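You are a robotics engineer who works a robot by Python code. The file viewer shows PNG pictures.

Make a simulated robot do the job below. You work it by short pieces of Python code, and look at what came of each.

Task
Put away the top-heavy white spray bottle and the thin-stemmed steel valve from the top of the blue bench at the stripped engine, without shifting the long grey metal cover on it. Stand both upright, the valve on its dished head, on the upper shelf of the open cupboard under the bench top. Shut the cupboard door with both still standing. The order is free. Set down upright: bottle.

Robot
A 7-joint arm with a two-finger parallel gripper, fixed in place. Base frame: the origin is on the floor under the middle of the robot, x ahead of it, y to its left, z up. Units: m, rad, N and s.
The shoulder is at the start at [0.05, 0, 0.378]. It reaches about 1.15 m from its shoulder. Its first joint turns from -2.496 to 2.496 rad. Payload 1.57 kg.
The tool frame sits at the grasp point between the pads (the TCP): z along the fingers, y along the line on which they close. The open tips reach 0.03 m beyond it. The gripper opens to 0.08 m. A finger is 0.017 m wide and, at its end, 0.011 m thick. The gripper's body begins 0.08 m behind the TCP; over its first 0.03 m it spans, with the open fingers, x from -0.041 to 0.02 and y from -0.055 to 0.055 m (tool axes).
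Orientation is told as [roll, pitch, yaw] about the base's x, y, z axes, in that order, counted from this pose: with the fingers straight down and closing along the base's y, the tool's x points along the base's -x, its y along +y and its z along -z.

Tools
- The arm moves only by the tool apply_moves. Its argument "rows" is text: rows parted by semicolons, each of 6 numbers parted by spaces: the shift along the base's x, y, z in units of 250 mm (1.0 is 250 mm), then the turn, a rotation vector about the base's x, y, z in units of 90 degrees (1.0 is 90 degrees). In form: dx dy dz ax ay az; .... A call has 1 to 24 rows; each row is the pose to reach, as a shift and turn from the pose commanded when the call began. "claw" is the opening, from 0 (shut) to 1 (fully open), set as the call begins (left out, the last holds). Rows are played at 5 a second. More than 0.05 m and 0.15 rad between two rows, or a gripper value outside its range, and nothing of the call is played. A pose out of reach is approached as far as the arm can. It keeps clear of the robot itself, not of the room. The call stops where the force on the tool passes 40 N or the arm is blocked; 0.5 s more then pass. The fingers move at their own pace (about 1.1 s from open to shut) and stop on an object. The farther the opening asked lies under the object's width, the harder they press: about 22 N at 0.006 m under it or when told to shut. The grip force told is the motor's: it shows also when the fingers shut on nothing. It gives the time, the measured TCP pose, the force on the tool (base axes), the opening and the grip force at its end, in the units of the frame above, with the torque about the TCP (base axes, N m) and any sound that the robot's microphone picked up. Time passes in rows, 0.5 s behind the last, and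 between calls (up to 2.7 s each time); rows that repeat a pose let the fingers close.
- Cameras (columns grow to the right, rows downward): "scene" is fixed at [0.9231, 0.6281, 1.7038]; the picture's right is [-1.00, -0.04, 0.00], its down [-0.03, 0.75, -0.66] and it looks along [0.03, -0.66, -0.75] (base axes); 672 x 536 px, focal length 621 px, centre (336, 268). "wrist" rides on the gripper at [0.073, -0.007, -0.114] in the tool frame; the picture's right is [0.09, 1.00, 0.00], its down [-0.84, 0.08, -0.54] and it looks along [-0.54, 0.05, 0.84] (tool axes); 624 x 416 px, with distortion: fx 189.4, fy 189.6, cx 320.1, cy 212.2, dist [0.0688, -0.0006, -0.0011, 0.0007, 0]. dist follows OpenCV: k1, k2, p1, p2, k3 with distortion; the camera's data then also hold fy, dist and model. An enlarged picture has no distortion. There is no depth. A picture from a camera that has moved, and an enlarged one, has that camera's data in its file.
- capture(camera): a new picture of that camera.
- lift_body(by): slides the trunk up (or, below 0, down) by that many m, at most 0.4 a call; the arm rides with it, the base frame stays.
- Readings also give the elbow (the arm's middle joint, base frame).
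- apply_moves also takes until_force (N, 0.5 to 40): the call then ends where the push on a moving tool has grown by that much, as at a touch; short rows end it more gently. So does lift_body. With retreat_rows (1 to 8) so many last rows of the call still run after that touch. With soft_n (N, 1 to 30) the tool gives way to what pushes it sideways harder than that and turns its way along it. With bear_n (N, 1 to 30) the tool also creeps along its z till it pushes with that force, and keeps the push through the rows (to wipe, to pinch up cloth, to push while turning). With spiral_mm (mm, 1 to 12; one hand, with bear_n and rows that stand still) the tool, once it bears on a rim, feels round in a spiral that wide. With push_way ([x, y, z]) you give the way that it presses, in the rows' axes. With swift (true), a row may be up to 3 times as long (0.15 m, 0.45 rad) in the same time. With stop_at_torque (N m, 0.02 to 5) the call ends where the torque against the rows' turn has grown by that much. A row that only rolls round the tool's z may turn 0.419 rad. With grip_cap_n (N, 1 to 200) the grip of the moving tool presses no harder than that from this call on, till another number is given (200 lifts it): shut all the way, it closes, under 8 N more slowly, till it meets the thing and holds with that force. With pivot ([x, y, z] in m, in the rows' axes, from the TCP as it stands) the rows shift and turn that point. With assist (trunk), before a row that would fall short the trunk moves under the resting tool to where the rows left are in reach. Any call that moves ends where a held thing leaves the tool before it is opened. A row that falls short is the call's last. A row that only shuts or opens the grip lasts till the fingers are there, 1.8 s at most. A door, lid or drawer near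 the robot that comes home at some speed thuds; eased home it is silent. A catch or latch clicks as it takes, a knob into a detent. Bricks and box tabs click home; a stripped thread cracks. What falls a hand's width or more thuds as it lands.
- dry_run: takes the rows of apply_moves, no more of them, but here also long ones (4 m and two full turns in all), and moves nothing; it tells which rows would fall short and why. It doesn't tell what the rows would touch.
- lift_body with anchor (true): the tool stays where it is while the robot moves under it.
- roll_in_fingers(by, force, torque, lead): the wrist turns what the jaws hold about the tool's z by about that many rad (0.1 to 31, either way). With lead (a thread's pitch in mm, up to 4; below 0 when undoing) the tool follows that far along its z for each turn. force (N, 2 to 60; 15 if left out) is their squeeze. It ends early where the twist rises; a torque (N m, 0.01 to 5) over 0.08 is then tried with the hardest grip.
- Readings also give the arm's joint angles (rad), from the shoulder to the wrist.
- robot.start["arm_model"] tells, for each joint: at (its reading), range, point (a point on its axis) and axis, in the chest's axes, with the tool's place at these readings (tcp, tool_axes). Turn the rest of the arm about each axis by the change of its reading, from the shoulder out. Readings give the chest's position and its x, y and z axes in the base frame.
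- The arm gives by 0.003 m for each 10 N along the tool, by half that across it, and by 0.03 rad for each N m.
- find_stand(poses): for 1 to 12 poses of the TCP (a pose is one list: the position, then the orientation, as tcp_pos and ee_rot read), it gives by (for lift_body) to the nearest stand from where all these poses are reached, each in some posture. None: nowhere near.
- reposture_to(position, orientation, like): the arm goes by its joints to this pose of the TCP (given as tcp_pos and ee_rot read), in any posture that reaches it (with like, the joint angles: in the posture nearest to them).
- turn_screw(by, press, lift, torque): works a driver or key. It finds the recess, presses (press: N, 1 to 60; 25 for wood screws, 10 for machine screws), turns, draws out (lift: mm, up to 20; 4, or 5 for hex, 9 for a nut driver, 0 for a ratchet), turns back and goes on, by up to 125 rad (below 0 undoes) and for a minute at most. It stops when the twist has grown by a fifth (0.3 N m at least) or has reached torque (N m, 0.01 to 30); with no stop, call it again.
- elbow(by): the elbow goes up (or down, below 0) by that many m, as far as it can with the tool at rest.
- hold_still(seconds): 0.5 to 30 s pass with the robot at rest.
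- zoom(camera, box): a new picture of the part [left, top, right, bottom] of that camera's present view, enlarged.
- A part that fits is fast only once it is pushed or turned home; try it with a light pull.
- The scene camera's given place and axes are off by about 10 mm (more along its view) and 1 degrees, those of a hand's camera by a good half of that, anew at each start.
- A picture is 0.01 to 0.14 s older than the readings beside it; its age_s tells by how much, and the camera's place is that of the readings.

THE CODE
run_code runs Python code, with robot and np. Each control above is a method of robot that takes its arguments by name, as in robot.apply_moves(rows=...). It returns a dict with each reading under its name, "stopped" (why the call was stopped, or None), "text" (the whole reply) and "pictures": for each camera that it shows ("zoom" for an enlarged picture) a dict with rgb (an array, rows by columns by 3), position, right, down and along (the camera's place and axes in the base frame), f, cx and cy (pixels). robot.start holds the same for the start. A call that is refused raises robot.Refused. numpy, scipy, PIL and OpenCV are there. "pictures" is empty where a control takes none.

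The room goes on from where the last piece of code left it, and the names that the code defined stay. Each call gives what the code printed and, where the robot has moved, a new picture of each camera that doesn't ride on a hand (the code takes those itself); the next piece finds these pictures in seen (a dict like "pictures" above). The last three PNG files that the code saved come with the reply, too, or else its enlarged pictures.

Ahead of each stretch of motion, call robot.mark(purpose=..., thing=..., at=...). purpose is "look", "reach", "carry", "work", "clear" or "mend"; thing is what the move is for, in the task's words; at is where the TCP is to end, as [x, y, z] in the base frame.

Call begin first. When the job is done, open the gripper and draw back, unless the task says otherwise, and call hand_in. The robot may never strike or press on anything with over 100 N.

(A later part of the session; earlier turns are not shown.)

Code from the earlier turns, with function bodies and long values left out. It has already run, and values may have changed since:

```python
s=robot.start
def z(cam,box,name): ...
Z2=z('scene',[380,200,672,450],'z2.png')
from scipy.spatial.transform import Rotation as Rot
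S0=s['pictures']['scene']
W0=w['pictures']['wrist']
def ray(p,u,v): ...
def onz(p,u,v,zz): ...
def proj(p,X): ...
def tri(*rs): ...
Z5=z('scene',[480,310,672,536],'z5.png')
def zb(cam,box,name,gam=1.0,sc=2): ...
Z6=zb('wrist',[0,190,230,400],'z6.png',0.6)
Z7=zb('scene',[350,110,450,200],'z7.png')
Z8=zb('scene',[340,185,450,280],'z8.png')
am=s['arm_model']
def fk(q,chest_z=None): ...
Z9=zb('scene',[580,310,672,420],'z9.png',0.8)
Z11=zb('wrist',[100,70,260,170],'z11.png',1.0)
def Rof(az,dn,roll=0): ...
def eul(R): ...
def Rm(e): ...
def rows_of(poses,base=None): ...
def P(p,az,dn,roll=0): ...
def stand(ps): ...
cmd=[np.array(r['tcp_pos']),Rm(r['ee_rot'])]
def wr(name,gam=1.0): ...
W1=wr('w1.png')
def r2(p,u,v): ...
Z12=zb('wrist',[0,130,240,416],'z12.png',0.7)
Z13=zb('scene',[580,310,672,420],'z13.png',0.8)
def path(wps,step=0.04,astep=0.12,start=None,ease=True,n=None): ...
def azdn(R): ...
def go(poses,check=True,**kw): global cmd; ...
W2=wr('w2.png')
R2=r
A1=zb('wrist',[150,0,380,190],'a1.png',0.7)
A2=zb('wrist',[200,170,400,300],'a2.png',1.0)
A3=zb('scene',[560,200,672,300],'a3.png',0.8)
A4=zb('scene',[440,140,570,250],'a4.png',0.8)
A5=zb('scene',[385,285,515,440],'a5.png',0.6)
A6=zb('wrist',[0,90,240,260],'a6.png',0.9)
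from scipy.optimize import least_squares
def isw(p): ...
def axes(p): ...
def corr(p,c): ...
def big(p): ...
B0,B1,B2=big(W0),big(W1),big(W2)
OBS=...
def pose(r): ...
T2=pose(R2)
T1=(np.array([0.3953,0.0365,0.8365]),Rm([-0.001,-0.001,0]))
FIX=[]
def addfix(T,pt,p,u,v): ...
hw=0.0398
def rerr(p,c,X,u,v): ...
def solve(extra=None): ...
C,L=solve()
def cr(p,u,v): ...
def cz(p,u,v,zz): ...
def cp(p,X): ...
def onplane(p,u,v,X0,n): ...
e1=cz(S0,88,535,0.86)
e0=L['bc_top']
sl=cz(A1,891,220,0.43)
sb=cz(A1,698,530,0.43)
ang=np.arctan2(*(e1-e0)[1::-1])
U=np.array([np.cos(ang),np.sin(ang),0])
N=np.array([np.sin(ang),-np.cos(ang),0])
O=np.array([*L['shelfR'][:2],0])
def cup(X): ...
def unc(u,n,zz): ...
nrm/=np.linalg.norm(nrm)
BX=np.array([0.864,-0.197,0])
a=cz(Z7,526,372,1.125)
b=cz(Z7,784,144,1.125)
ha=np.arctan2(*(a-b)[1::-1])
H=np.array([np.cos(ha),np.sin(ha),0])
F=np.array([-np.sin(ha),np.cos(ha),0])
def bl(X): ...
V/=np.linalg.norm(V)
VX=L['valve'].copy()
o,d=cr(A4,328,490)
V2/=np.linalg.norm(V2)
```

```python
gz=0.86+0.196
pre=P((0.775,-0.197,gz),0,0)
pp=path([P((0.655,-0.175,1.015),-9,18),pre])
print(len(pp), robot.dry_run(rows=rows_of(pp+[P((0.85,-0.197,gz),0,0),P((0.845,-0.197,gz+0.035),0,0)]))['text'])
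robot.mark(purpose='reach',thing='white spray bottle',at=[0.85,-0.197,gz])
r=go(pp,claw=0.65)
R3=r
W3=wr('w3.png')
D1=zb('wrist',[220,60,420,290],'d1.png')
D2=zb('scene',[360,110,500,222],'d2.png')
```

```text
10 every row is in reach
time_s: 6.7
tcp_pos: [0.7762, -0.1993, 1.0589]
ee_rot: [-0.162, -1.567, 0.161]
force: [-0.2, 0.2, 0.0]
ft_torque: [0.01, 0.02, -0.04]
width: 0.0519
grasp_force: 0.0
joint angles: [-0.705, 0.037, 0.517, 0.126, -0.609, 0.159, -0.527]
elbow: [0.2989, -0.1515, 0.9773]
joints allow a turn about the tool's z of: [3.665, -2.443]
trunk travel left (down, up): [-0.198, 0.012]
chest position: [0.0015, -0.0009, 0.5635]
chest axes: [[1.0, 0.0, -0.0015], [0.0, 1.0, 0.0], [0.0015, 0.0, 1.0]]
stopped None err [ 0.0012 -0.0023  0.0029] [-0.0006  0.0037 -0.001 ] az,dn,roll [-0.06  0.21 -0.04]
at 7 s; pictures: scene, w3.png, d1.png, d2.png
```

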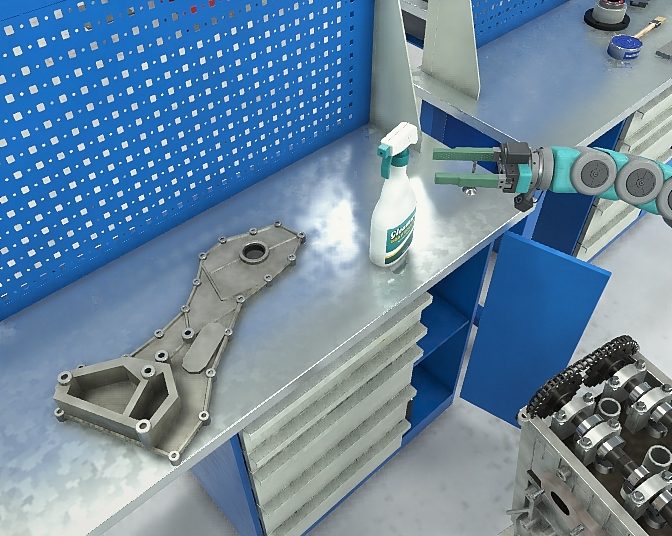

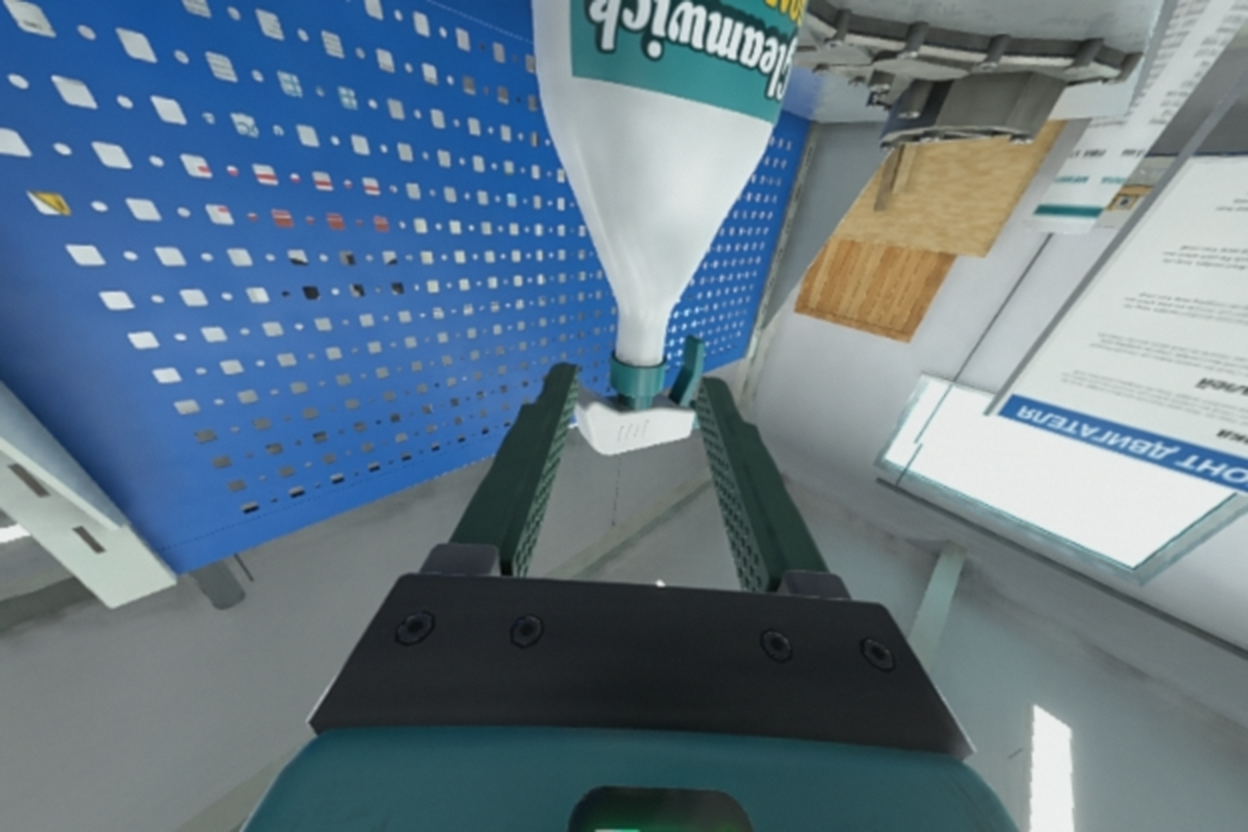

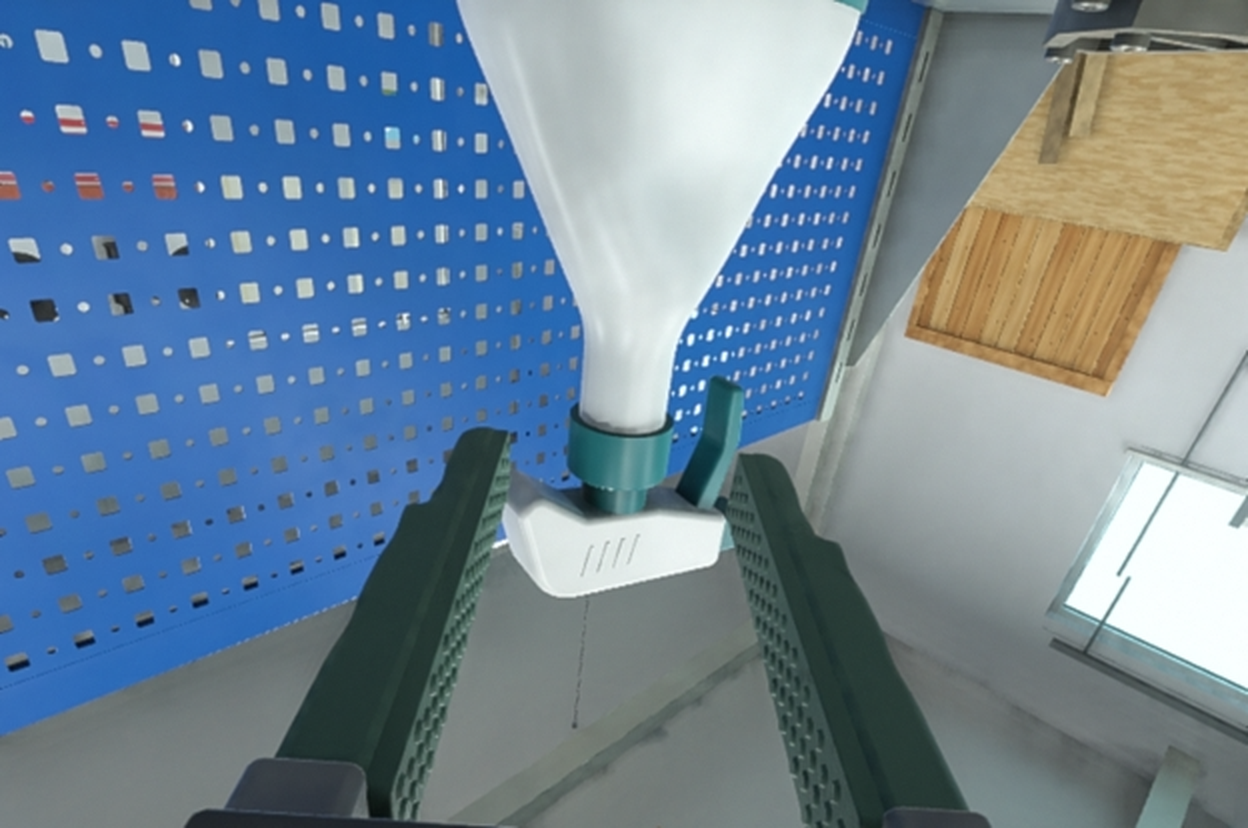

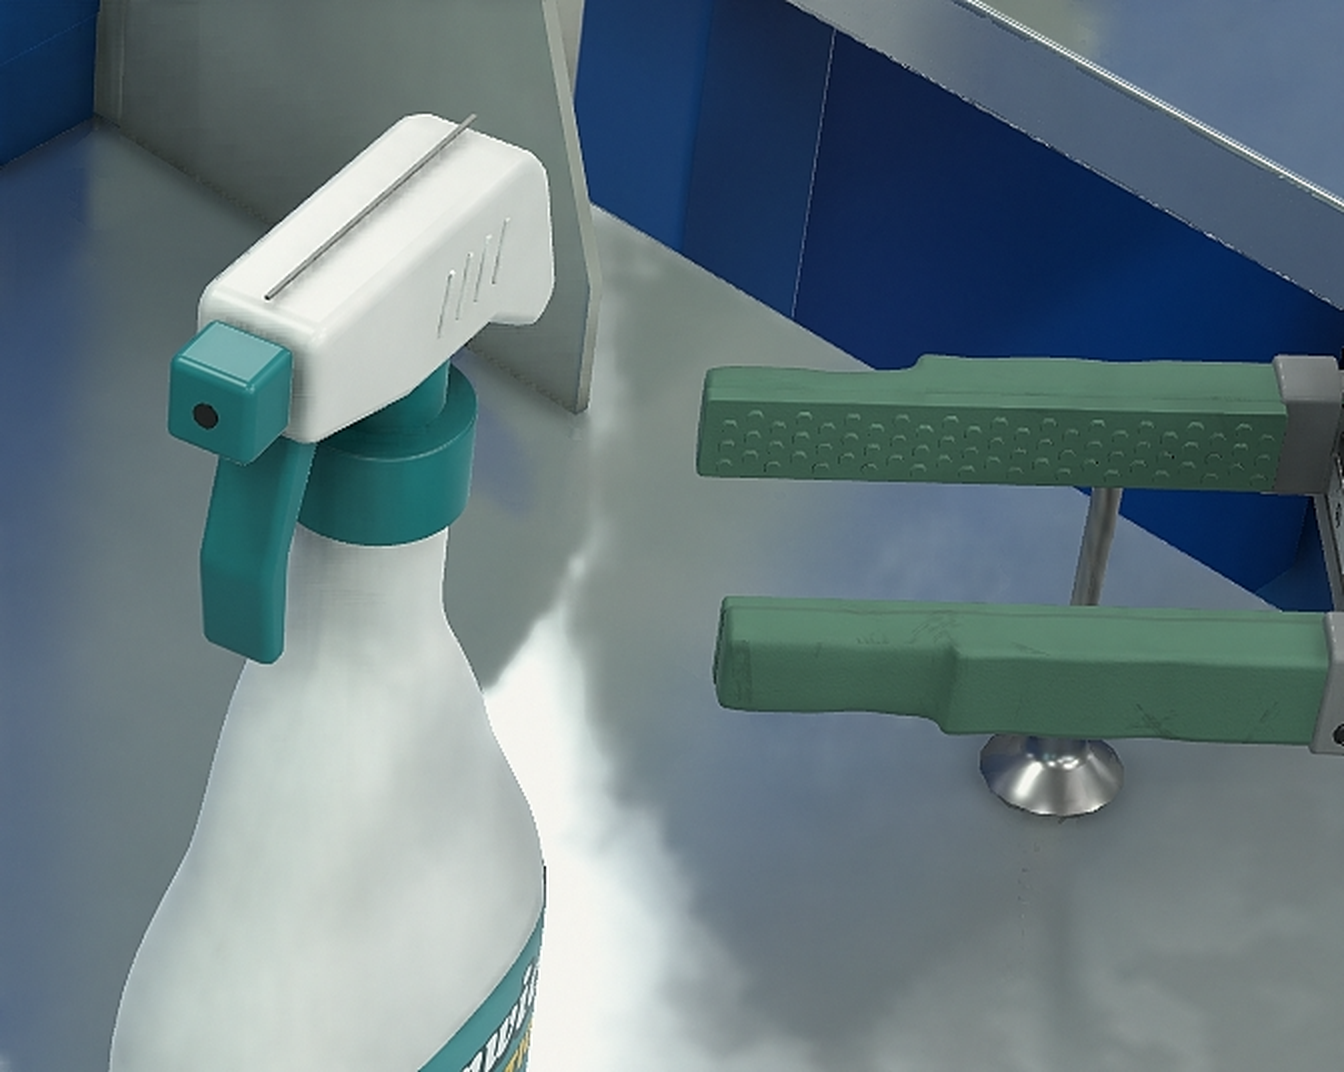

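```python
T3=pose(R3); hw=0.026
print(cp(D2,T3[0]+T3[1]@np.array([0.0075,-hw,0.03])),cp(D2,T3[0]+T3[1]@np.array([-0.0075,-hw,0.03])),cp(D2,T3[0]+T3[1]@np.array([-0.0075,hw,0.03])))
addfix(T3,(0.0075,-hw,0.03),D2,696,473);addfix(T3,(-0.0075,-hw,0.03),D2,702,402);addfix(T3,(-0.0075,hw,0.03),D2,722,599)
OBS['rib1b']=[(Z7,739,420),(D1,631,562)]
OBS['rib4t']=[(Z7,826,271),(D1,582,576)]
OBS['rib1b']=[(Z7,739,420),(D1,639,535)]
C,L=solve()
print('collar bottom centre',tri(cr(D1,622,419),cr(Z7,665,606)))
print('neck',tri(cr(D1,627,375),cr(Z7,652,690)))
for uv in [(583,345),(675,350),(582,375),(670,380),(580,405),(667,412),(571,416),(673,424)]:
    print(uv,onplane(D1,*uv,BX,np.array([1.,0,0])))
print('trig',tri(cr(D1,721,377),cr(Z7,545,815)))
```

```text
[701.392  473.7682] [710.5944 404.3667] [726.6228 593.7506]
cost 14.969887406679117 scene [ 0.0033 -0.0019  0.0107  0.0167 -0.0117 -0.0048] wrist [ 0.0001  0.0005 -0.0054  0.0068  0.0103 -0.0091]
bc_top [ 0.5671 -0.3527  0.8592] [0.3 0.1 0.5]
bc_bot [ 0.5668 -0.3524  0.8337] [0.2 0.1 0.1]
b2_top [ 0.5092 -0.4799  0.8602] [0.2 0.3]
b2_bot [ 0.5089 -0.4813  0.833 ] [0.4 0.4]
valve [ 0.7016 -0.375   0.8605] [0.2 0.1 0.1]
shelfR [ 0.6381 -0.3732  0.4303] [0.3 0.3 0.7]
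floorR [ 0.6339 -0.3719  0.071 ] [0.1 0.5 0.8]
cab0 [ 0.6235 -0.3821 -0.0001] [0.3 0.4]
cab1 [ 0.6328 -0.3734  0.0001] [0.2 0.4]
door_th [ 0.6211 -0.3702  0.7525] [0.7 0.6]
door_to [ 0.4171 -0.2424  0.7587] [0.3 0.3]
rail [ 0.6218 -0.3808  0.7596] [0.3 0.3]
box1 [ 0.8452 -0.4475  0.4304] [0.3 0.4 0.2]
box2 [ 0.7807 -0.5099  0.4303] [0.  0.1 0.1]
box3 [ 0.878  -0.4808  0.5169] [0.4 0.6 0.1]
ml [ 0.8393 -0.1828  0.8771] [0.2 0.3]
h1 [ 0.776  -0.1759  0.754 ] [0.2 0.6]
h2 [ 0.7759 -0.1759  0.6496] [0.4 0.5]
h3 [ 0.7759 -0.1754  0.5693] [0.4 0.4]
h4 [ 0.7762 -0.1756  0.4037] [0.1 0.3]
brk [ 0.7976 -0.4967  0.8599] [0.1 0.3 0.2]
pin [0.6085 0.0113 0.6411] [0.6 0.9 5.3]
rib1b [ 0.8564 -0.1879  1.1058] [0.2 0.2]
rib4t [ 0.8455 -0.2056  1.117 ] [0.4 0.4]
[1.1 1.1 0.9 0.8 0.2 0.5 0.2 0.9 0.1 0.6 0.8]
collar bottom centre (array([ 0.8632, -0.1973,  1.068 ]), [0.00010069824502629063, 0.0001006982450263124])
neck (array([ 0.864 , -0.1971,  1.0539]), [0.00031026880485105277, 0.00031026880485096365])
(583, 345) [ 0.864  -0.2112  1.0465]
(675, 350) [ 0.864  -0.184   1.0451]
(582, 375) [ 0.864  -0.2108  1.0556]
(670, 380) [ 0.864  -0.1842  1.0544]
(580, 405) [ 0.864  -0.2107  1.0652]
(667, 412) [ 0.864  -0.1836  1.0647]
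(571, 416) [ 0.864  -0.2133  1.0691]
(673, 424) [ 0.864  -0.1812  1.0684]
trig (array([ 0.8791, -0.166 ,  1.0566]), [0.00025034736228529627, 0.0002503473622853507])
at 7 s; pictures: none, as the robot has not moved
```

```python
O=np.array([*L['shelfR'][:2],0])
tgt=np.array([0.8485,-0.1974,1.057])
off=np.array(R3['tcp_pos'])-cmd[0]
pp=path([P(tgt-off,0,0)],step=0.022)
print(len(pp))
r=go(pp,claw=0.54)
D3=zb('wrist',[220,100,420,290],'d3.png')
D4=zb('scene',[360,110,500,222],'d4.png')
```

```text
6
time_s: 9.0
tcp_pos: [0.8462, -0.1956, 1.0571]
ee_rot: [-0.169, -1.566, 0.168]
force: [0.6, 0.0, -1.2]
ft_torque: [0.0, -0.02, -0.03]
width: 0.043
grasp_force: 0.0
joint angles: [-0.447, 0.244, 0.408, -0.005, 0.206, 0.258, -0.728]
elbow: [0.3999, -0.0969, 0.9468]
joints allow a turn about the tool's z of: [3.84, -2.793]
trunk travel left (down, up): [-0.198, 0.012]
chest position: [0.002, -0.0007, 0.5635]
chest axes: [[1.0, -0.0001, -0.0023], [0.0001, 1.0, -0.0003], [0.0023, 0.0003, 1.0]]
stopped None err [-0.0011 -0.0005  0.003 ] [-0.0008  0.0047 -0.001 ] az,dn,roll [-0.06  0.27 -0.05]
at 9 s; pictures: scene, d3.png, d4.png
```

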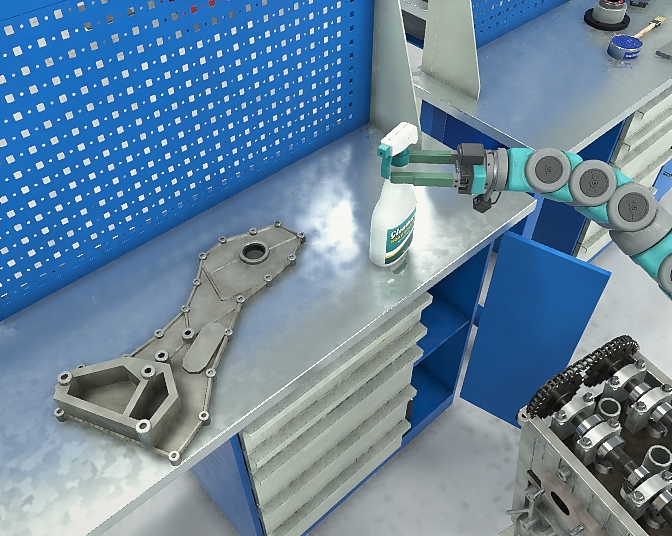

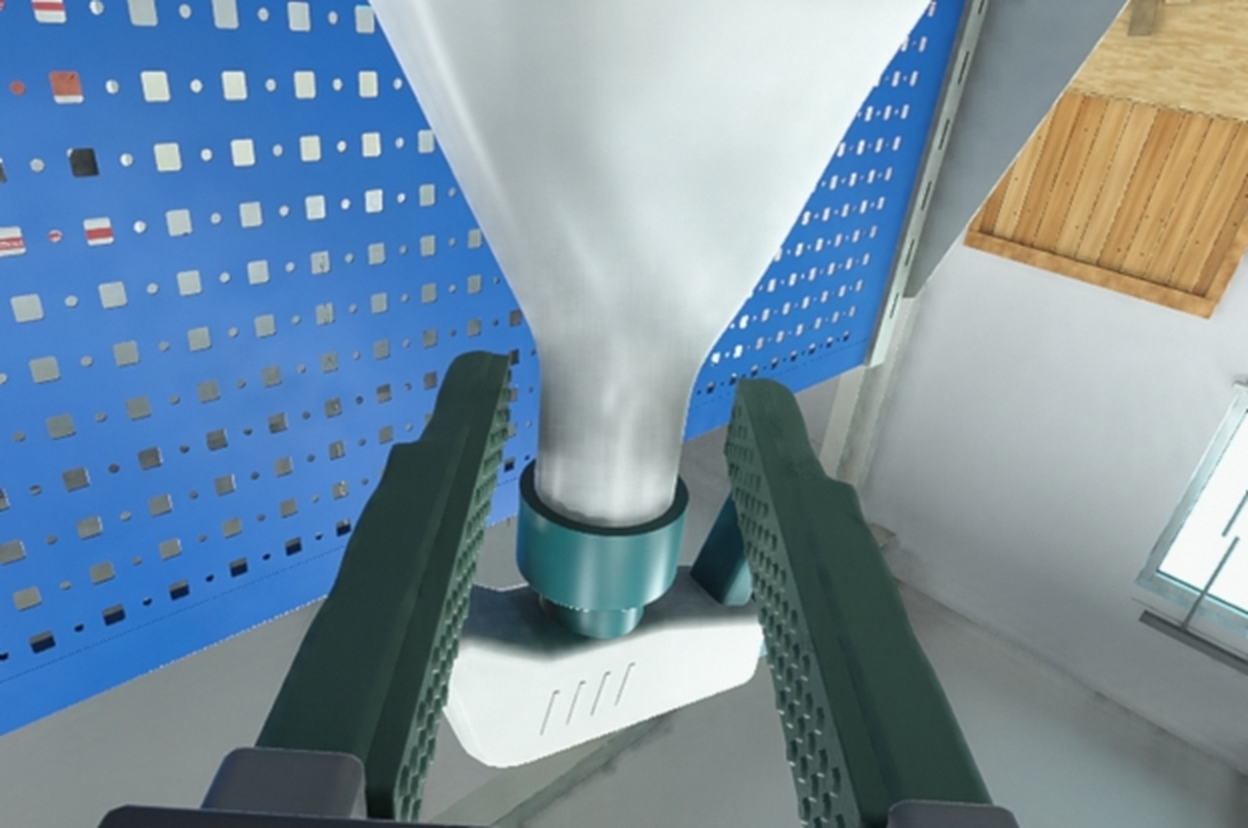

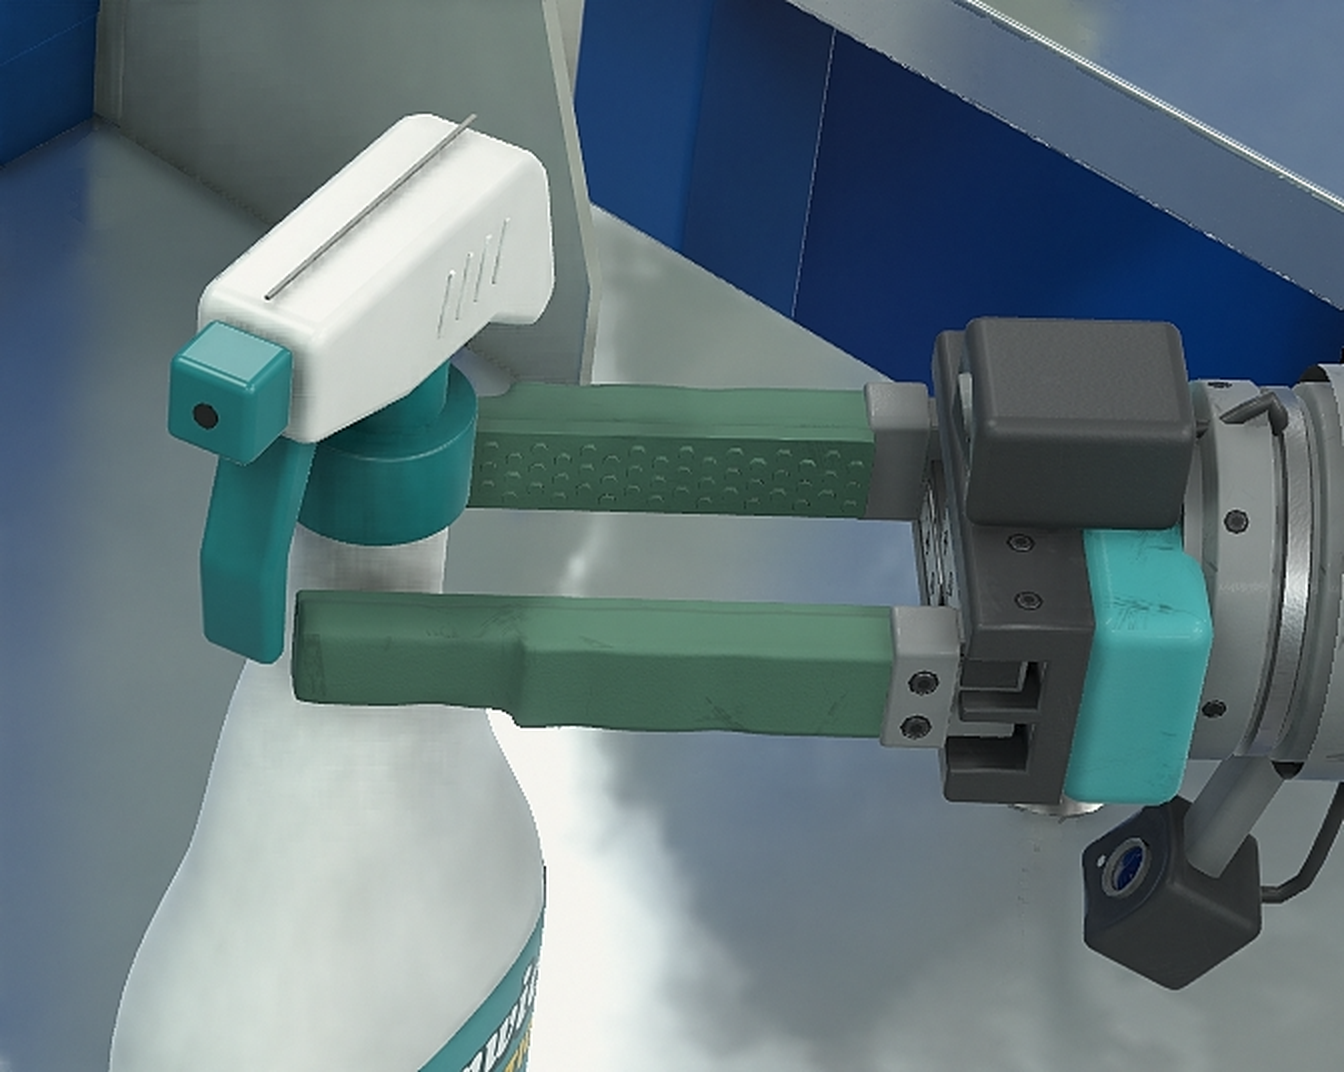

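```python
g=(cmd[0]+np.array([0.0015,-0.0016,0]),cmd[1])
r=go([g]*4,claw=0.0)
RG=r
D5=zb('wrist',[220,100,420,290],'d5.png')
D6=zb('scene',[340,100,672,340],'d6.png')
for rr in [R2,R3,RG]:
    t,Rr,pts=fk(rr['joint angles'],rr['chest position'][2]); print(t-np.array(rr['tcp_pos']),pts[3],rr['elbow'])
```

```text
time_s: 10.6
tcp_pos: [0.8468, -0.1978, 1.0559]
ee_rot: [-0.915, -1.569, 0.914]
force: [0.6, 0.0, -0.1]
mean force: [0.46, 0.08, 0.25]
ft_torque: [-0.02, 0.02, -0.01]
width: 0.0295
grasp_force: 22.6
joint angles: [-0.442, 0.246, 0.408, -0.005, 0.218, 0.258, -0.735]
elbow: [0.4003, -0.0977, 0.9498]
joints allow a turn about the tool's z of: [3.84, -2.967]
trunk travel left (down, up): [-0.198, 0.012]
chest position: [0.0024, 0.0006, 0.5644]
chest axes: [[1.0, 0.0, -0.0029], [0.0, 1.0, -0.0002], [0.0029, 0.0002, 1.0]]
stopped None err [-0.002  -0.0011  0.0018] [-0.0014  0.0011 -0.001 ] az,dn,roll [-0.06  0.06 -0.08]
[-0.038  -0.0262 -0.0321] [ 0.1014 -0.0905  1.0939] [0.1084, -0.0802, 1.0797]
[-0.0176  0.1272 -0.1061] [ 0.3033 -0.0744  0.9574] [0.2989, -0.1515, 0.9773]
[-0.0077  0.1057 -0.1526] [ 0.3936 -0.047   0.8522] [0.4003, -0.0977, 0.9498]
at 11 s; pictures: scene, d5.png, d6.png
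```

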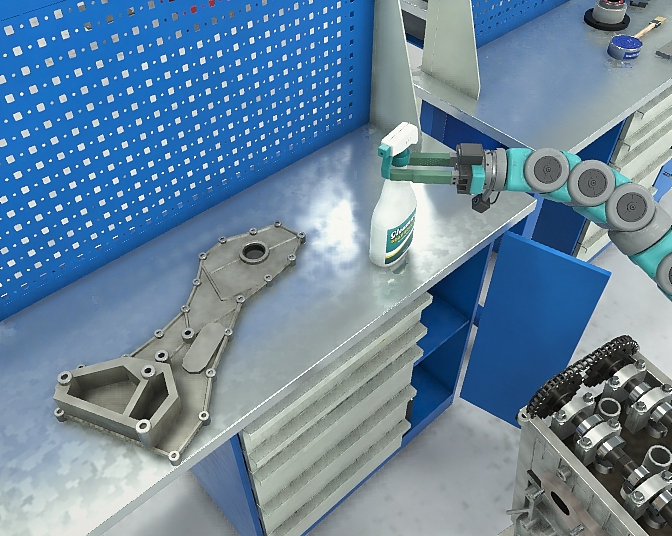

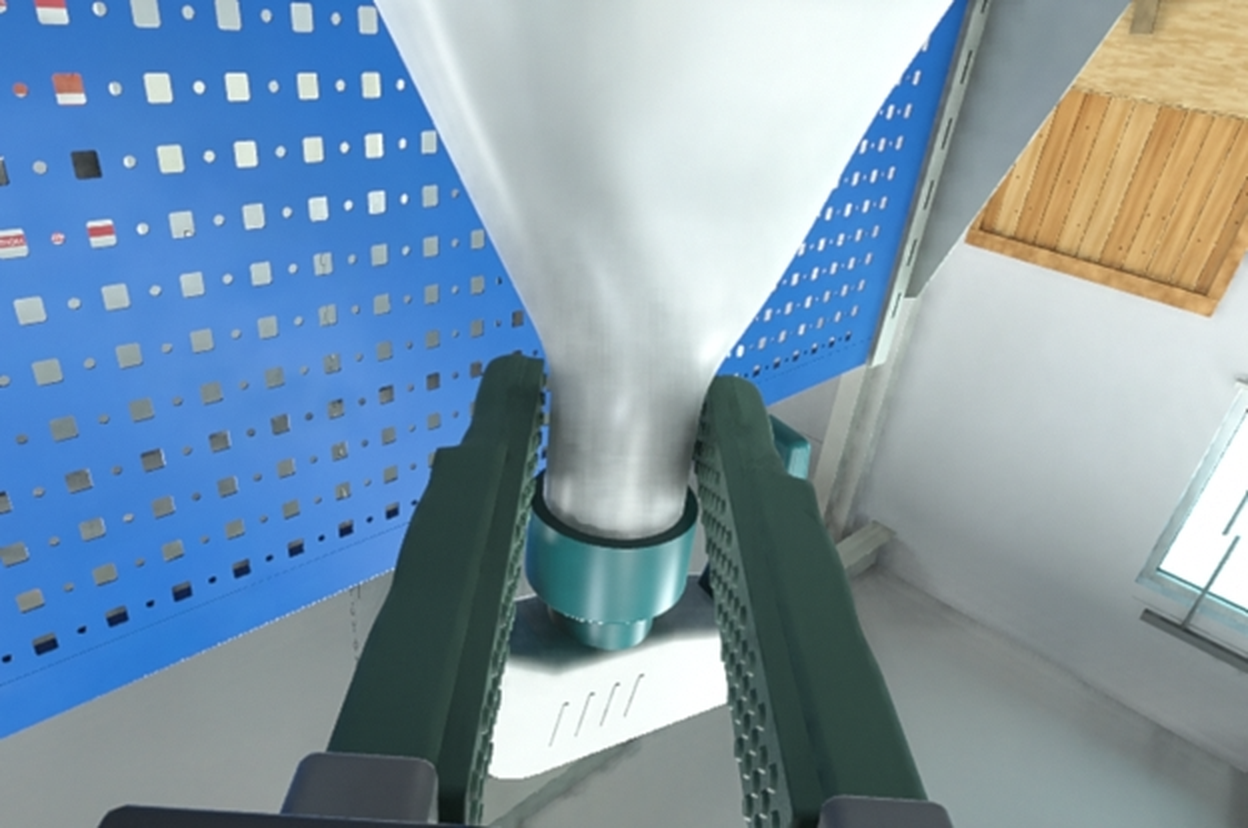

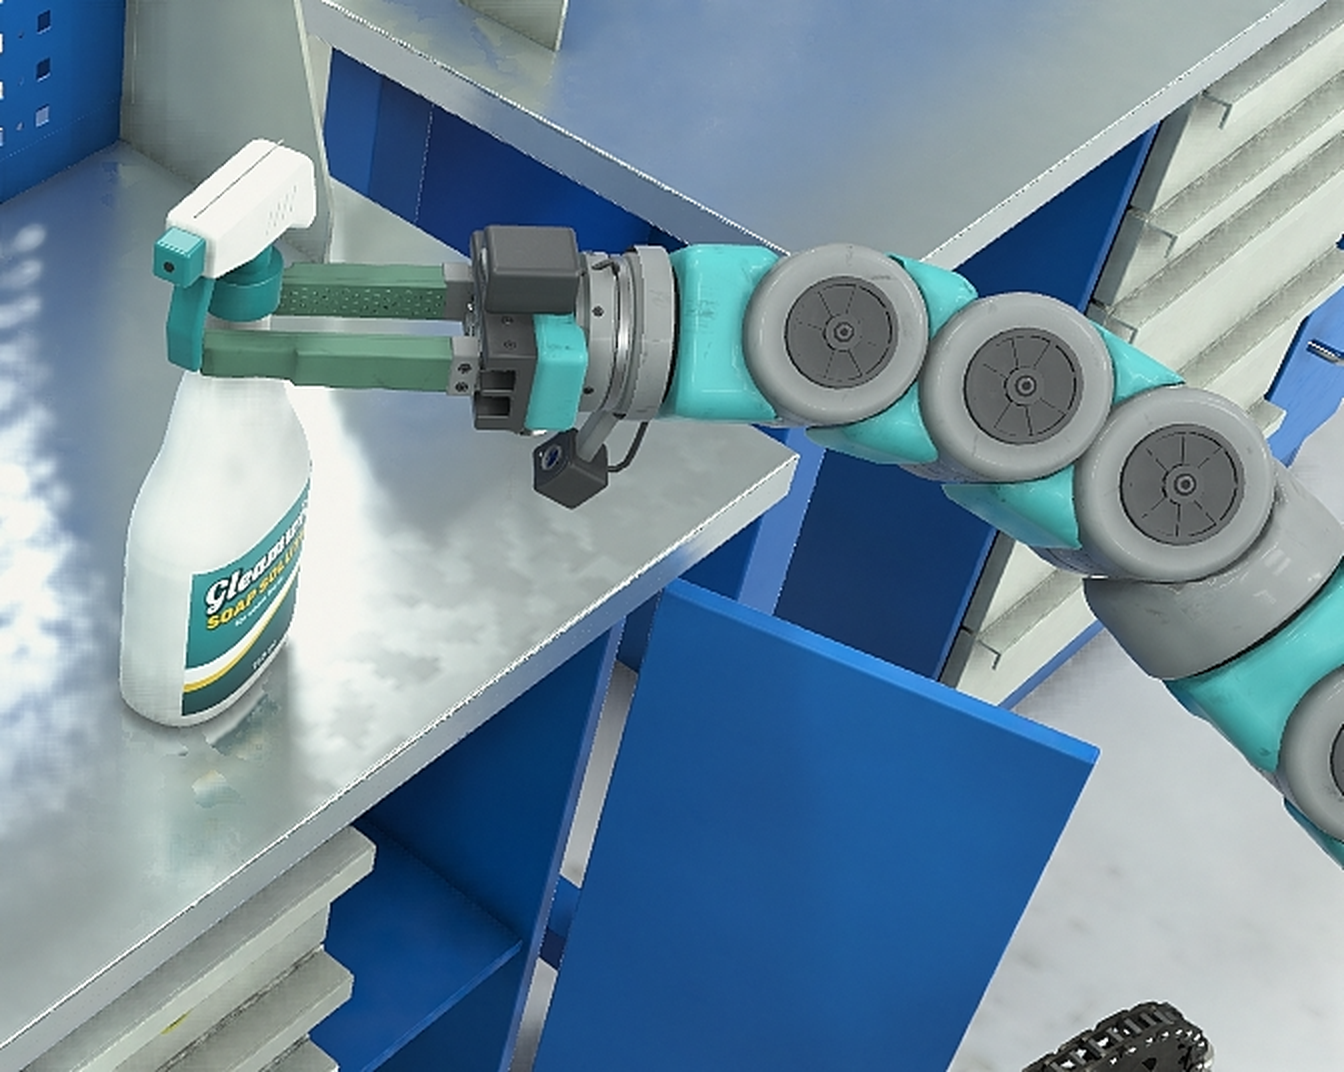

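```python
def chain(q,par,cz_=0.5644,cax=None):
    b,a2,d23,a3,d34,a4,d46,a6,dt=par
    R=np.eye(3) if cax is None else np.array(cax).T
    p=np.array([0,0,cz_])+R@np.array([0.05,0,-0.0855])
    pts=[p.copy()]
    def rot(ax,a): return Rot.from_rotvec(np.array(ax,float)*a).as_matrix()
    R=R@rot([0,0,-1],q[0])
    seq=[(b,[0,1,0],1),(a2,[0,1,0],1),(a2,[0,1,0],1),(d23,[1,0,0],2),(a3,[1,0,0],2),(d34,[0,1,0],3),(a4,[0,1,0],3),(a4,[0,1,0],3),(a4,[0,1,0],3),(d46/2,[0,0,1],4),(d46/2,[0,1,0],5),(a6,[0,1,0],5),(a6,[0,1,0],5),(dt,[0,0,1],6)]
    for l,ax,j in seq:
        p=p+R[:,2]*l; pts.append(p.copy()); R=R@rot(ax,q[j])
    return p,R,np.array(pts)
DATA=[s,R2,R3,RG]
def res(par):
    out=[]
    for rr in DATA:
        p,R,pts=chain(rr['joint angles'],par,rr['chest position'][2],rr['chest axes'])
        out.append(p-np.array(rr['tcp_pos']))
    p,R,pts=chain(am['at'],par,0)
    out+= [pts[1:4].mean(0)-am['point'][1],pts[4:6].mean(0)-am['point'][2],pts[6:10].mean(0)-am['point'][3]]
    out.append(0.01*(np.array(par)-np.array([.16,.065,.065,.065,.065,.065,.1,.065,.2])))
    return np.concatenate(out)
sol=least_squares(res,[.16,.065,.065,.065,.065,.065,.1,.065,.2]); PAR=sol.x
print(PAR,sol.fun)
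for rr in DATA:
    p,R,pts=chain(rr['joint angles'],PAR,rr['chest position'][2],rr['chest axes'])
    print(Rot.from_matrix(R@Rm(rr['ee_rot']).T).as_rotvec(),rr['elbow'])
    print(pts.T)
```

```text
[ 0.3143 -0.0878  0.2274  0.0102  0.0618  0.1156 -0.0412  0.124   0.2049] [-0.0025 -0.0174 -0.0134  0.0061 -0.0312  0.0263  0.0018 -0.0022  0.0154 -0.008   0.0033  0.0052  0.0097  0.0058 -0.0028 -0.0003  0.0155 -0.001  -0.0375
  0.0082 -0.0296  0.0015 -0.0015  0.0016 -0.0005 -0.      0.0005 -0.0014  0.0006  0.    ]
[-0.0018  0.0022  0.0001] [0.1721, -0.0541, 0.9822]
[[ 0.05    0.0501  0.0526  0.0576  0.0381  0.0383  0.0452  0.0889  0.159   0.2484  0.2306  0.2128  0.3233  0.3926  0.3923]
 [-0.0001  0.0002  0.0015  0.0043 -0.0065 -0.0088 -0.0326 -0.0573 -0.0597 -0.0395 -0.0468 -0.054  -0.009   0.0192  0.0191]
 [ 0.3786  0.6929  0.6052  0.5176  0.7439  0.7538  0.8105  0.9146  1.0065  1.0771  1.0696  1.0621  1.0282  0.9292  0.7244]]
[-0.0014  0.0019  0.0011] [0.1084, -0.0802, 1.0797]
[[ 0.05    0.0501  0.0561  0.0682  0.0214  0.0196  0.0109  0.0364  0.1001  0.1934  0.1737  0.1541  0.2778  0.3888  0.5241]
 [-0.      0.0001  0.001   0.0028 -0.0043 -0.0064 -0.0292 -0.0625 -0.0821 -0.0852 -0.0877 -0.0902 -0.0911 -0.1076 -0.1565]
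 [ 0.4789  0.7932  0.7057  0.6187  0.8411  0.851   0.9078  1.0155  1.11    1.1783  1.1724  1.1666  1.157   1.1042  0.9584]]
[0.0026 0.0032 0.003 ] [0.2989, -0.1515, 0.9773]
[[ 0.0499  0.0503  0.0477  0.0427  0.0622  0.0662  0.1034  0.1833  0.2724  0.3692  0.3508  0.3324  0.4505  0.5731  0.778 ]
 [ 0.      0.     -0.0021 -0.0063  0.01    0.0068 -0.0314 -0.0929 -0.1435 -0.1824 -0.1777 -0.1729 -0.1923 -0.2019 -0.2015]
 [ 0.4779  0.7922  0.7045  0.617   0.843   0.8518  0.8832  0.9397  0.9933  1.043   1.035   1.027   1.0596  1.0757  1.0743]]
[-0.0003  0.0005  0.0017] [0.4003, -0.0977, 0.9498]
[[ 0.0498  0.0507  0.0311 -0.0066  0.1322  0.1396  0.1847  0.2687  0.3523  0.4355  0.4207  0.406   0.514   0.634   0.8388]
 [-0.      0.     -0.0091 -0.0269  0.0386  0.0376  0.0091 -0.0444 -0.098  -0.1519 -0.1423 -0.1326 -0.1735 -0.1946 -0.1945]
 [ 0.4788  0.7931  0.708   0.6308  0.7986  0.8055  0.8367  0.8955  0.9546  1.0141  1.0035  0.9928  1.0381  1.0614  1.0611]]
at 11 s; pictures: none, as the robot has not moved
```

```python
def res(par):
    out=[]
    for rr in DATA:
        p,R,pts=chain(rr['joint angles'],par,rr['chest position'][2],rr['chest axes'])
        o=np.array([*rr['chest position'][:2],0])
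        out.append(p+o-np.array(rr['tcp_pos'])); out.append(pts[9]+o-rr['elbow'])
    p,R,pts=chain(am['at'],par,0)
    out+= [pts[3]-am['point'][1],pts[5]-am['point'][2],pts[9]-am['point'][3],pts[13]-am['point'][5]]
    return np.concatenate(out)
sol=least_squares(res,[.09,.07,.07,.07,.065,.065,.1,.065,.2]); PAR=sol.x
print(PAR,np.abs(sol.fun).max())
print(chain(RG['joint angles'],PAR)[2].T)
# link radii from the picture
for uv in [((838,243),(838,428)),((1085,590),(1275,460))]:
    print(np.linalg.norm(cz(D6,*uv[0],1.05)-cz(D6,*uv[1],1.05)))
```

```text
[0.0961 0.0669 0.0731 0.0712 0.0743 0.0708 0.1362 0.0725 0.2151] 0.0028316168821960197
[[ 0.05    0.05    0.0647  0.0933  0.1378  0.1896  0.2437  0.2951  0.3462  0.397   0.4457  0.4943  0.5574  0.6274  0.8426]
 [ 0.      0.      0.007   0.0205  0.0415  0.0348  0.0005 -0.0323 -0.0651 -0.0981 -0.13   -0.1618 -0.1857 -0.198  -0.1979]
 [ 0.4789  0.575   0.6399  0.6989  0.753   0.8013  0.839   0.8751  0.9115  0.9481  0.9835  1.019   1.0456  1.0594  1.0597]]
0.12228729732250623
0.1180480759937227
at 11 s; pictures: none, as the robot has not moved
```

```python
RNG=np.array(am['range'])
def _r(ax,a):
    c,s_=np.cos(a),np.sin(a)
    if ax==0: return np.array([[1,0,0],[0,c,-s_],[0,s_,c]])
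    if ax==1: return np.array([[c,0,s_],[0,1,0],[-s_,0,c]])
    return np.array([[c,-s_,0],[s_,c,0],[0,0,1]])
def ch(q,cz_=0.5644):
    b,a2,d23,a3,d34,a4,d46,a6,dt=PAR
    p=np.array([0.05,0,cz_-0.0855]); pts=[p]; R=_r(2,-q[0]); ax=[(0,p,np.array([0,0,-1.]))]
    for l,a,j in [(b,1,1),(a2,1,1),(a2,1,1),(d23,0,2),(a3,0,2),(d34,1,3),(a4,1,3),(a4,1,3),(a4,1,3),(d46/2,2,4),(d46/2,1,5),(a6,1,5),(a6,1,5),(dt,2,6)]:
        p=p+R[:,2]*l; pts.append(p); ax.append((j,p,R[:,a])); R=R@_r(a,q[j])
    J=np.zeros((6,7))
    for j,c,a in ax: J[:3,j]+=np.cross(a,p-c); J[3:,j]+=a
    return p,R,np.array(pts),J
def ik(q,p,R,cz_=0.5644,Wt=np.ones(7),it=15,q0=None,k=0.0):
    q=np.array(q,float)
    for _ in range(it):
        pc,Rc,pts,J=ch(q,cz_)
        e=np.r_[p-pc,0.3*Rot.from_matrix(R@Rc.T).as_rotvec()]; J=J.copy(); J[3:]*=0.3
        Wm=Wt.copy()
        for _2 in range(3):
            Jw=J*Wm; Pi=Wm[:,None]*(Jw.T@np.linalg.inv(Jw@Jw.T+1e-4*np.eye(6)))
            dq=Pi@e
            if q0 is not None: dq+=(np.eye(7)-Pi@J)@(k*(q0-q)*(Wm>0))
            bad=((q+dq<RNG[:,0])&(q<=RNG[:,0]+1e-6))|((q+dq>RNG[:,1])&(q>=RNG[:,1]-1e-6))
            if not bad.any(): break
            Wm=Wm*(~bad)
        dq*=min(1,0.2/max(1e-9,np.abs(dq).max()))
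        q=np.clip(q+dq,RNG[:,0],RNG[:,1])
    return q,np.linalg.norm(e)
segs=[(s['joint angles'],path([P((0.42,-0.05,0.86),-10,73),P((0.52,-0.125,0.93),-20,45)],start=T1),R2),
(R2['joint angles'],path([P((0.655,-0.175,1.015),-9,18),pre],start=T2),R3),
(R3['joint angles'],path([P(tgt,0,0)],step=0.022,start=T3),RG)]
for nm,kw in [('plain',{}),('scaled',dict(Wt=1/np.array([1,3,2,4,1,3,1.]))),('sqrt',dict(Wt=1/np.sqrt([1,3,2,4,1,3,1.]))),('home',dict(q0=np.array(s['joint angles']),k=0.02)),('mid',dict(q0=RNG.mean(1),k=0.02))]:
    print(nm)
    for q,pp,rr in segs:
        for p,R in pp: q,e=ik(q,p,R,**kw)
        print('  ',q,np.array(rr['joint angles']),round(e,4))
```

```text
plain
   [-0.1511 -0.0702  0.1724  0.3752 -0.714   0.3821  0.5046] [-0.154 -0.07   0.175  0.372 -0.712  0.387  0.497] 0.0
   [-0.7359  0.0265  0.5293  0.1286 -0.6833  0.1518 -0.4989] [-0.705  0.037  0.517  0.126 -0.609  0.159 -0.527] 0.0
   [-0.4151  0.2584  0.3971 -0.0105  0.2493  0.2613 -0.7223] [-0.442  0.246  0.408 -0.005  0.218  0.258 -0.735] 0.0
scaled
   [-0.2384 -0.078   0.2129  0.3732 -0.8451  0.4004  0.5679] [-0.154 -0.07   0.175  0.372 -0.712  0.387  0.497] 0.0
   [-0.6403  0.0427  0.508   0.1464 -0.5737  0.1443 -0.5162] [-0.705  0.037  0.517  0.126 -0.609  0.159 -0.527] 0.0
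   [-0.3771  0.2405  0.3801  0.0216  0.2413  0.2376 -0.7354] [-0.442  0.246  0.408 -0.005  0.218  0.258 -0.735] 0.0
sqrt
   [-0.1756 -0.0722  0.184   0.3747 -0.7515  0.387   0.5232] [-0.154 -0.07   0.175  0.372 -0.712  0.387  0.497] 0.0
   [-0.703   0.0323  0.5225  0.1347 -0.6459  0.1493 -0.5044] [-0.705  0.037  0.517  0.126 -0.609  0.159 -0.527] 0.0
   [-0.4041  0.2513  0.3919  0.0012  0.2438  0.2525 -0.7279] [-0.442  0.246  0.408 -0.005  0.218  0.258 -0.735] 0.0
home
   [-0.1349 -0.0689  0.1647  0.3755 -0.6888  0.3789  0.4918] [-0.154 -0.07   0.175  0.372 -0.712  0.387  0.497] 0.0
   [-0.6473  0.0415  0.5097  0.1452 -0.5825  0.1448 -0.5142] [-0.705  0.037  0.517  0.126 -0.609  0.159 -0.527] 0.0
   [-0.4107  0.2552  0.395  -0.0054  0.2463  0.2574 -0.7247] [-0.442  0.246  0.408 -0.005  0.218  0.258 -0.735] 0.0
mid
   [ 0.2163 -0.0557 -0.0122  0.379  -0.0868  0.3383  0.1542] [-0.154 -0.07   0.175  0.372 -0.712  0.387  0.497] 0.0
   [-0.3294  0.0841  0.4078  0.203  -0.1448  0.1176 -0.6477] [-0.705  0.037  0.517  0.126 -0.609  0.159 -0.527] 0.0
   [-0.2549  0.2209  0.3276  0.0755  0.2916  0.2006 -0.751 ] [-0.442  0.246  0.408 -0.005  0.218  0.258 -0.735] 0.0
at 11 s; pictures: none, as the robot has not moved
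```

```python
def boxd(X,o,a,b,lo,hi):
    Y=np.c_[(X-o)@a,(X-o)@b,X[:,2]]; lo=np.array(lo);hi=np.array(hi)
    d=np.maximum(lo-Y,Y-hi); return np.linalg.norm(np.maximum(d,0),axis=1)+np.minimum(d.max(1),0)
def dirv(a): a=np.radians(a); return np.array([np.cos(a),np.sin(a),0])
HG=np.array([*L['door_th'][:2],0]); dv=L['door_to']-L['door_th']; DA=np.degrees(np.arctan2(dv[1],dv[0])); print('door',DA,np.linalg.norm(dv[:2]))
def obst(da=None):
    da=DA if da is None else da
    return dict(top=(O,U,N,(-0.036,-0.065,0.833),(1.3,0.36,0.86)),rail=(O,U,N,(-0.017,-0.006,0.755),(0.7,0.35,0.833)),
 wallR=(O,U,N,(-0.017,-0.005,0),(0,0.35,0.76)),wallL=(O,U,N,(0.215,-0.005,0),(0.7,0.35,0.76)),hand=(O,U,N,(0.233,-0.043,0.07),(0.7,0,0.76)),
 shelf=(O,U,N,(0,0,0.418),(0.215,0.35,0.43)),box=(O,U,N,(0.004,0.197,0.43),(0.094,0.246,0.517)),
 door=(HG,dirv(da),dirv(da+90),(0,0,0.07),(0.243,0.014,0.76)),
 eng=(np.array([0.45,0.015,0]),dirv(33),dirv(123),(0,0,0.4),(0.3,0.5,0.99)),pin=(np.array([0.6085,0.011,0]),dirv(35),dirv(125),(-0.015,0,0.62),(0.015,0.12,0.66)),
 top2=(O,U,N,(-1.3,-0.015,0.0),(-0.167,0.4,0.86)))
GP=np.array([(x,y,z_) for x in(-0.02,0.02) for y in(-0.055,0,0.055) for z_ in(-0.08,-0.12)]+[(-0.041,y,z_) for y in(-0.017,0.017) for z_ in(-0.08,-0.12)]+[(0.095,y,z_) for y in(-0.022,0.008) for z_ in(-0.11,-0.14)])
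RAD=np.array([.07,.06,.06,.06,.06,.06,.057,.057,.057,.057,.06,.055,.055,.055])
def bottle_pts(T):
    pts=[BX+0.055*np.cos(a)*H+0.03*np.sin(a)*F+[0,0,z_] for a in np.linspace(0,6.283,16,endpoint=False) for z_ in(0.86,0.88,0.9,0.92,0.94,0.96)]
    pts+=[BX+h*H+f*F+[0,0,z_] for h in(-0.027,0.015,0.058) for f in(-0.014,0.014) for z_ in(1.11,1.132)]
    pts+=[BX+h*H+[0,0,z_] for h,z_ in[(0.047,1.06),(0.047,1.085),(0.045,0.98),(-0.045,0.98),(0.035,1.0),(-0.035,1.0)]]
    return (np.array(pts)-T[0])@T[1]
TG=pose(RG); BP=bottle_pts(TG)
def clear(q,cz_=0.5644,held=None,ob=None,w_=0.03):
    p,R,pts,J=ch(q,cz_); ob=ob or obst()
    arm=np.vstack([pts[:14],(pts[:13]+pts[1:14])/2,p-0.17*R[:,2],p-0.135*R[:,2]]); rad=np.r_[RAD,RAD[1:],0.045,0.035]
    fp=np.array([(x,y,z_) for x in(-0.009,0.009) for y in(-w_/2-0.013,w_/2+0.013) for z_ in(0.03,0.0,-0.03,-0.06)])
    gp=p+np.vstack([GP,fp])@R.T
    out={}
    for k,b in ob.items():
        out['arm-'+k]=(boxd(arm,*b)-rad).min(); out['grip-'+k]=boxd(gp,*b).min()
        if held is not None: out['held-'+k]=boxd(p+held@R.T,*b).min()
    return out
def sim(q,pp,cz_=0.5644,held=None,ob=None,every=1,w_=0.03):
    for i,(p,R) in enumerate(pp):
        q,e=ik(q,p,R,cz_)
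        if i%every==0 or i==len(pp)-1:
            c=clear(q,cz_,held,ob,w_); k=sorted(c,key=c.get)[:4]
            print(i,np.round(p,3),np.round(q,2),'E%.3f'%e if e>0.002 else '',' '.join('%s %.3f'%(a,c[a]) for a in k))
    return q
def PB(u,n,zz,az,dn=0,fw=0.0167):
    R=Rof(az,dn); return (unc(u,n,zz)-fw*R[:,2],R)
print(cup(BX))
wps=[P((0.843,-0.198,1.08),0,0),PB(0.22,-0.06,1.092,-8),PB(0.13,-0.135,1.05,-20),PB(0.115,-0.14,0.9,-24),PB(0.115,-0.135,0.72,-25),PB(0.118,-0.09,0.655,-29),PB(0.125,0.02,0.65,-36),PB(0.13,0.13,0.645,-40)]
pp=path(wps,start=TG); print(len(pp))
q=sim(RG['joint angles'],pp,held=BP)
```

```text
door 147.91570704065856 0.240713136650251
[0.2844 0.0352 0.    ]
25
0 [ 0.845 -0.198  1.072] [-0.35  0.27  0.36 -0.02  0.27  0.28 -0.67]  held-top 0.016 held-rail 0.043 arm-eng 0.062 held-wallL 0.116
1 [ 0.835 -0.196  1.084] [-0.38  0.26  0.37 -0.02  0.21  0.28 -0.65]  held-top 0.028 held-rail 0.055 arm-eng 0.064 held-wallL 0.128
2 [ 0.799 -0.185  1.089] [-0.75  0.23  0.49 -0.09 -0.05  0.31 -0.67]  held-top 0.033 arm-eng 0.044 held-rail 0.060 held-wallL 0.133
3 [ 0.753 -0.175  1.092] [-0.95  0.28  0.56 -0.21 -0.06  0.39 -0.62]  arm-eng 0.015 held-top 0.036 held-rail 0.064 held-hand 0.136
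4 [ 0.712 -0.173  1.09 ] [-1.03  0.31  0.61 -0.27 -0.05  0.44 -0.57]  arm-eng 0.010 held-top 0.034 held-rail 0.073 held-hand 0.135
5 [ 0.667 -0.176  1.08 ] [-1.36  0.25  0.63 -0.3  -0.39  0.4  -0.68] E0.020 arm-eng 0.017 held-top 0.022 held-rail 0.079 held-hand 0.127
6 [ 0.631 -0.179  1.063] [-1.56  0.21  0.63 -0.3  -0.67  0.35 -0.69] E0.056 held-top 0.009 arm-eng 0.018 held-rail 0.070 held-hand 0.100
7 [ 0.617 -0.181  1.043] [-1.37  0.27  0.63 -0.3  -0.59  0.39 -0.55] E0.070 arm-eng 0.003 held-top 0.015 held-rail 0.078 held-hand 0.112
8 [ 0.611 -0.183  1.01 ] [-1.56  0.23  0.63 -0.3  -0.8   0.35 -0.55] E0.083 arm-eng 0.008 held-top 0.022 held-rail 0.084 held-hand 0.102
9 [ 0.608 -0.184  0.969] [-1.73  0.18  0.63 -0.3  -1.03  0.3  -0.49] E0.098 arm-eng 0.011 held-top 0.016 held-rail 0.078 held-hand 0.085
10 [ 0.605 -0.185  0.925] [-1.85  0.15  0.63 -0.3  -1.22  0.27 -0.42] E0.120 arm-eng 0.006 held-top 0.009 held-hand 0.070 held-rail 0.072
11 [ 0.605 -0.186  0.885] [-1.96  0.11  0.63 -0.3  -1.38  0.24 -0.34] E0.140 arm-eng -0.008 held-top -0.001 held-hand 0.059 held-rail 0.060
12 [ 0.605 -0.187  0.845] [-2.05  0.08  0.63 -0.3  -1.56  0.21 -0.23] E0.158 arm-eng -0.017 held-top 0.001 grip-top 0.042 held-hand 0.042
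13 [ 0.606 -0.187  0.806] [-2.14  0.04  0.63 -0.3  -1.77  0.19 -0.08] E0.176 arm-eng -0.033 grip-top 0.005 held-top 0.013 held-hand 0.023
14 [ 0.607 -0.188  0.767] [-2.22  0.    0.63 -0.3  -2.04  0.16  0.15] E0.191 arm-eng -0.044 grip-top -0.011 held-top -0.003 held-hand 0.005
15 [ 0.608 -0.189  0.73 ] [-2.3  -0.04  0.63 -0.3  -2.45  0.13  0.54] E0.204 arm-eng -0.057 held-top -0.011 held-hand -0.007 held-rail -0.007
16 [ 0.615 -0.195  0.693] [-2.36 -0.08  0.63 -0.3  -2.86  0.13  0.97] E0.223 arm-eng -0.060 held-rail -0.029 held-hand -0.019 held-wallL -0.011
17 [ 0.635 -0.212  0.659] [-2.31 -0.12  0.63 -0.3  -2.86  0.09  1.1 ] E0.200 arm-eng -0.052 held-wallL -0.036 grip-wallL -0.022 held-rail -0.021
18 [ 0.659 -0.231  0.653] [-2.24 -0.13  0.63 -0.3  -2.86  0.05  0.88] E0.179 held-rail -0.028 arm-eng -0.023 held-wallL -0.020 grip-wallL -0.000
19 [ 0.689 -0.256  0.652] [-2.18 -0.14  0.63 -0.3  -2.86  0.01  0.85] E0.151 held-rail -0.020 held-wallL -0.016 arm-eng 0.000 grip-rail 0.003
20 [ 0.72  -0.283  0.65 ] [-2.28 -0.23  0.63 -0.3  -1.49 -0.19 -0.55] E0.100 arm-eng -0.015 held-wallL -0.014 grip-wallL 0.007 grip-hand 0.009
21 [ 0.749 -0.309  0.649] [-2.23 -0.24  0.63 -0.3  -1.66 -0.2  -0.41] E0.066 held-wallL 0.001 arm-eng 0.006 grip-wallL 0.008 held-rail 0.025
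22 [ 0.778 -0.334  0.647] [-2.19 -0.25  0.63 -0.3  -1.8  -0.2  -0.3 ] E0.032 held-wallL 0.015 held-shelf 0.022 arm-eng 0.025 grip-wallL 0.025
23 [ 0.799 -0.353  0.646] [-2.16 -0.26  0.63 -0.3  -1.89 -0.2  -0.23] E0.006 held-shelf 0.020 held-wallL 0.024 held-rail 0.033 grip-wallL 0.036
24 [ 0.809 -0.362  0.645] [-2.14 -0.27  0.62 -0.29 -1.91 -0.21 -0.26]  held-shelf 0.019 held-wallL 0.027 held-rail 0.034 grip-wallL 0.039
at 11 s; pictures: none, as the robot has not moved
```

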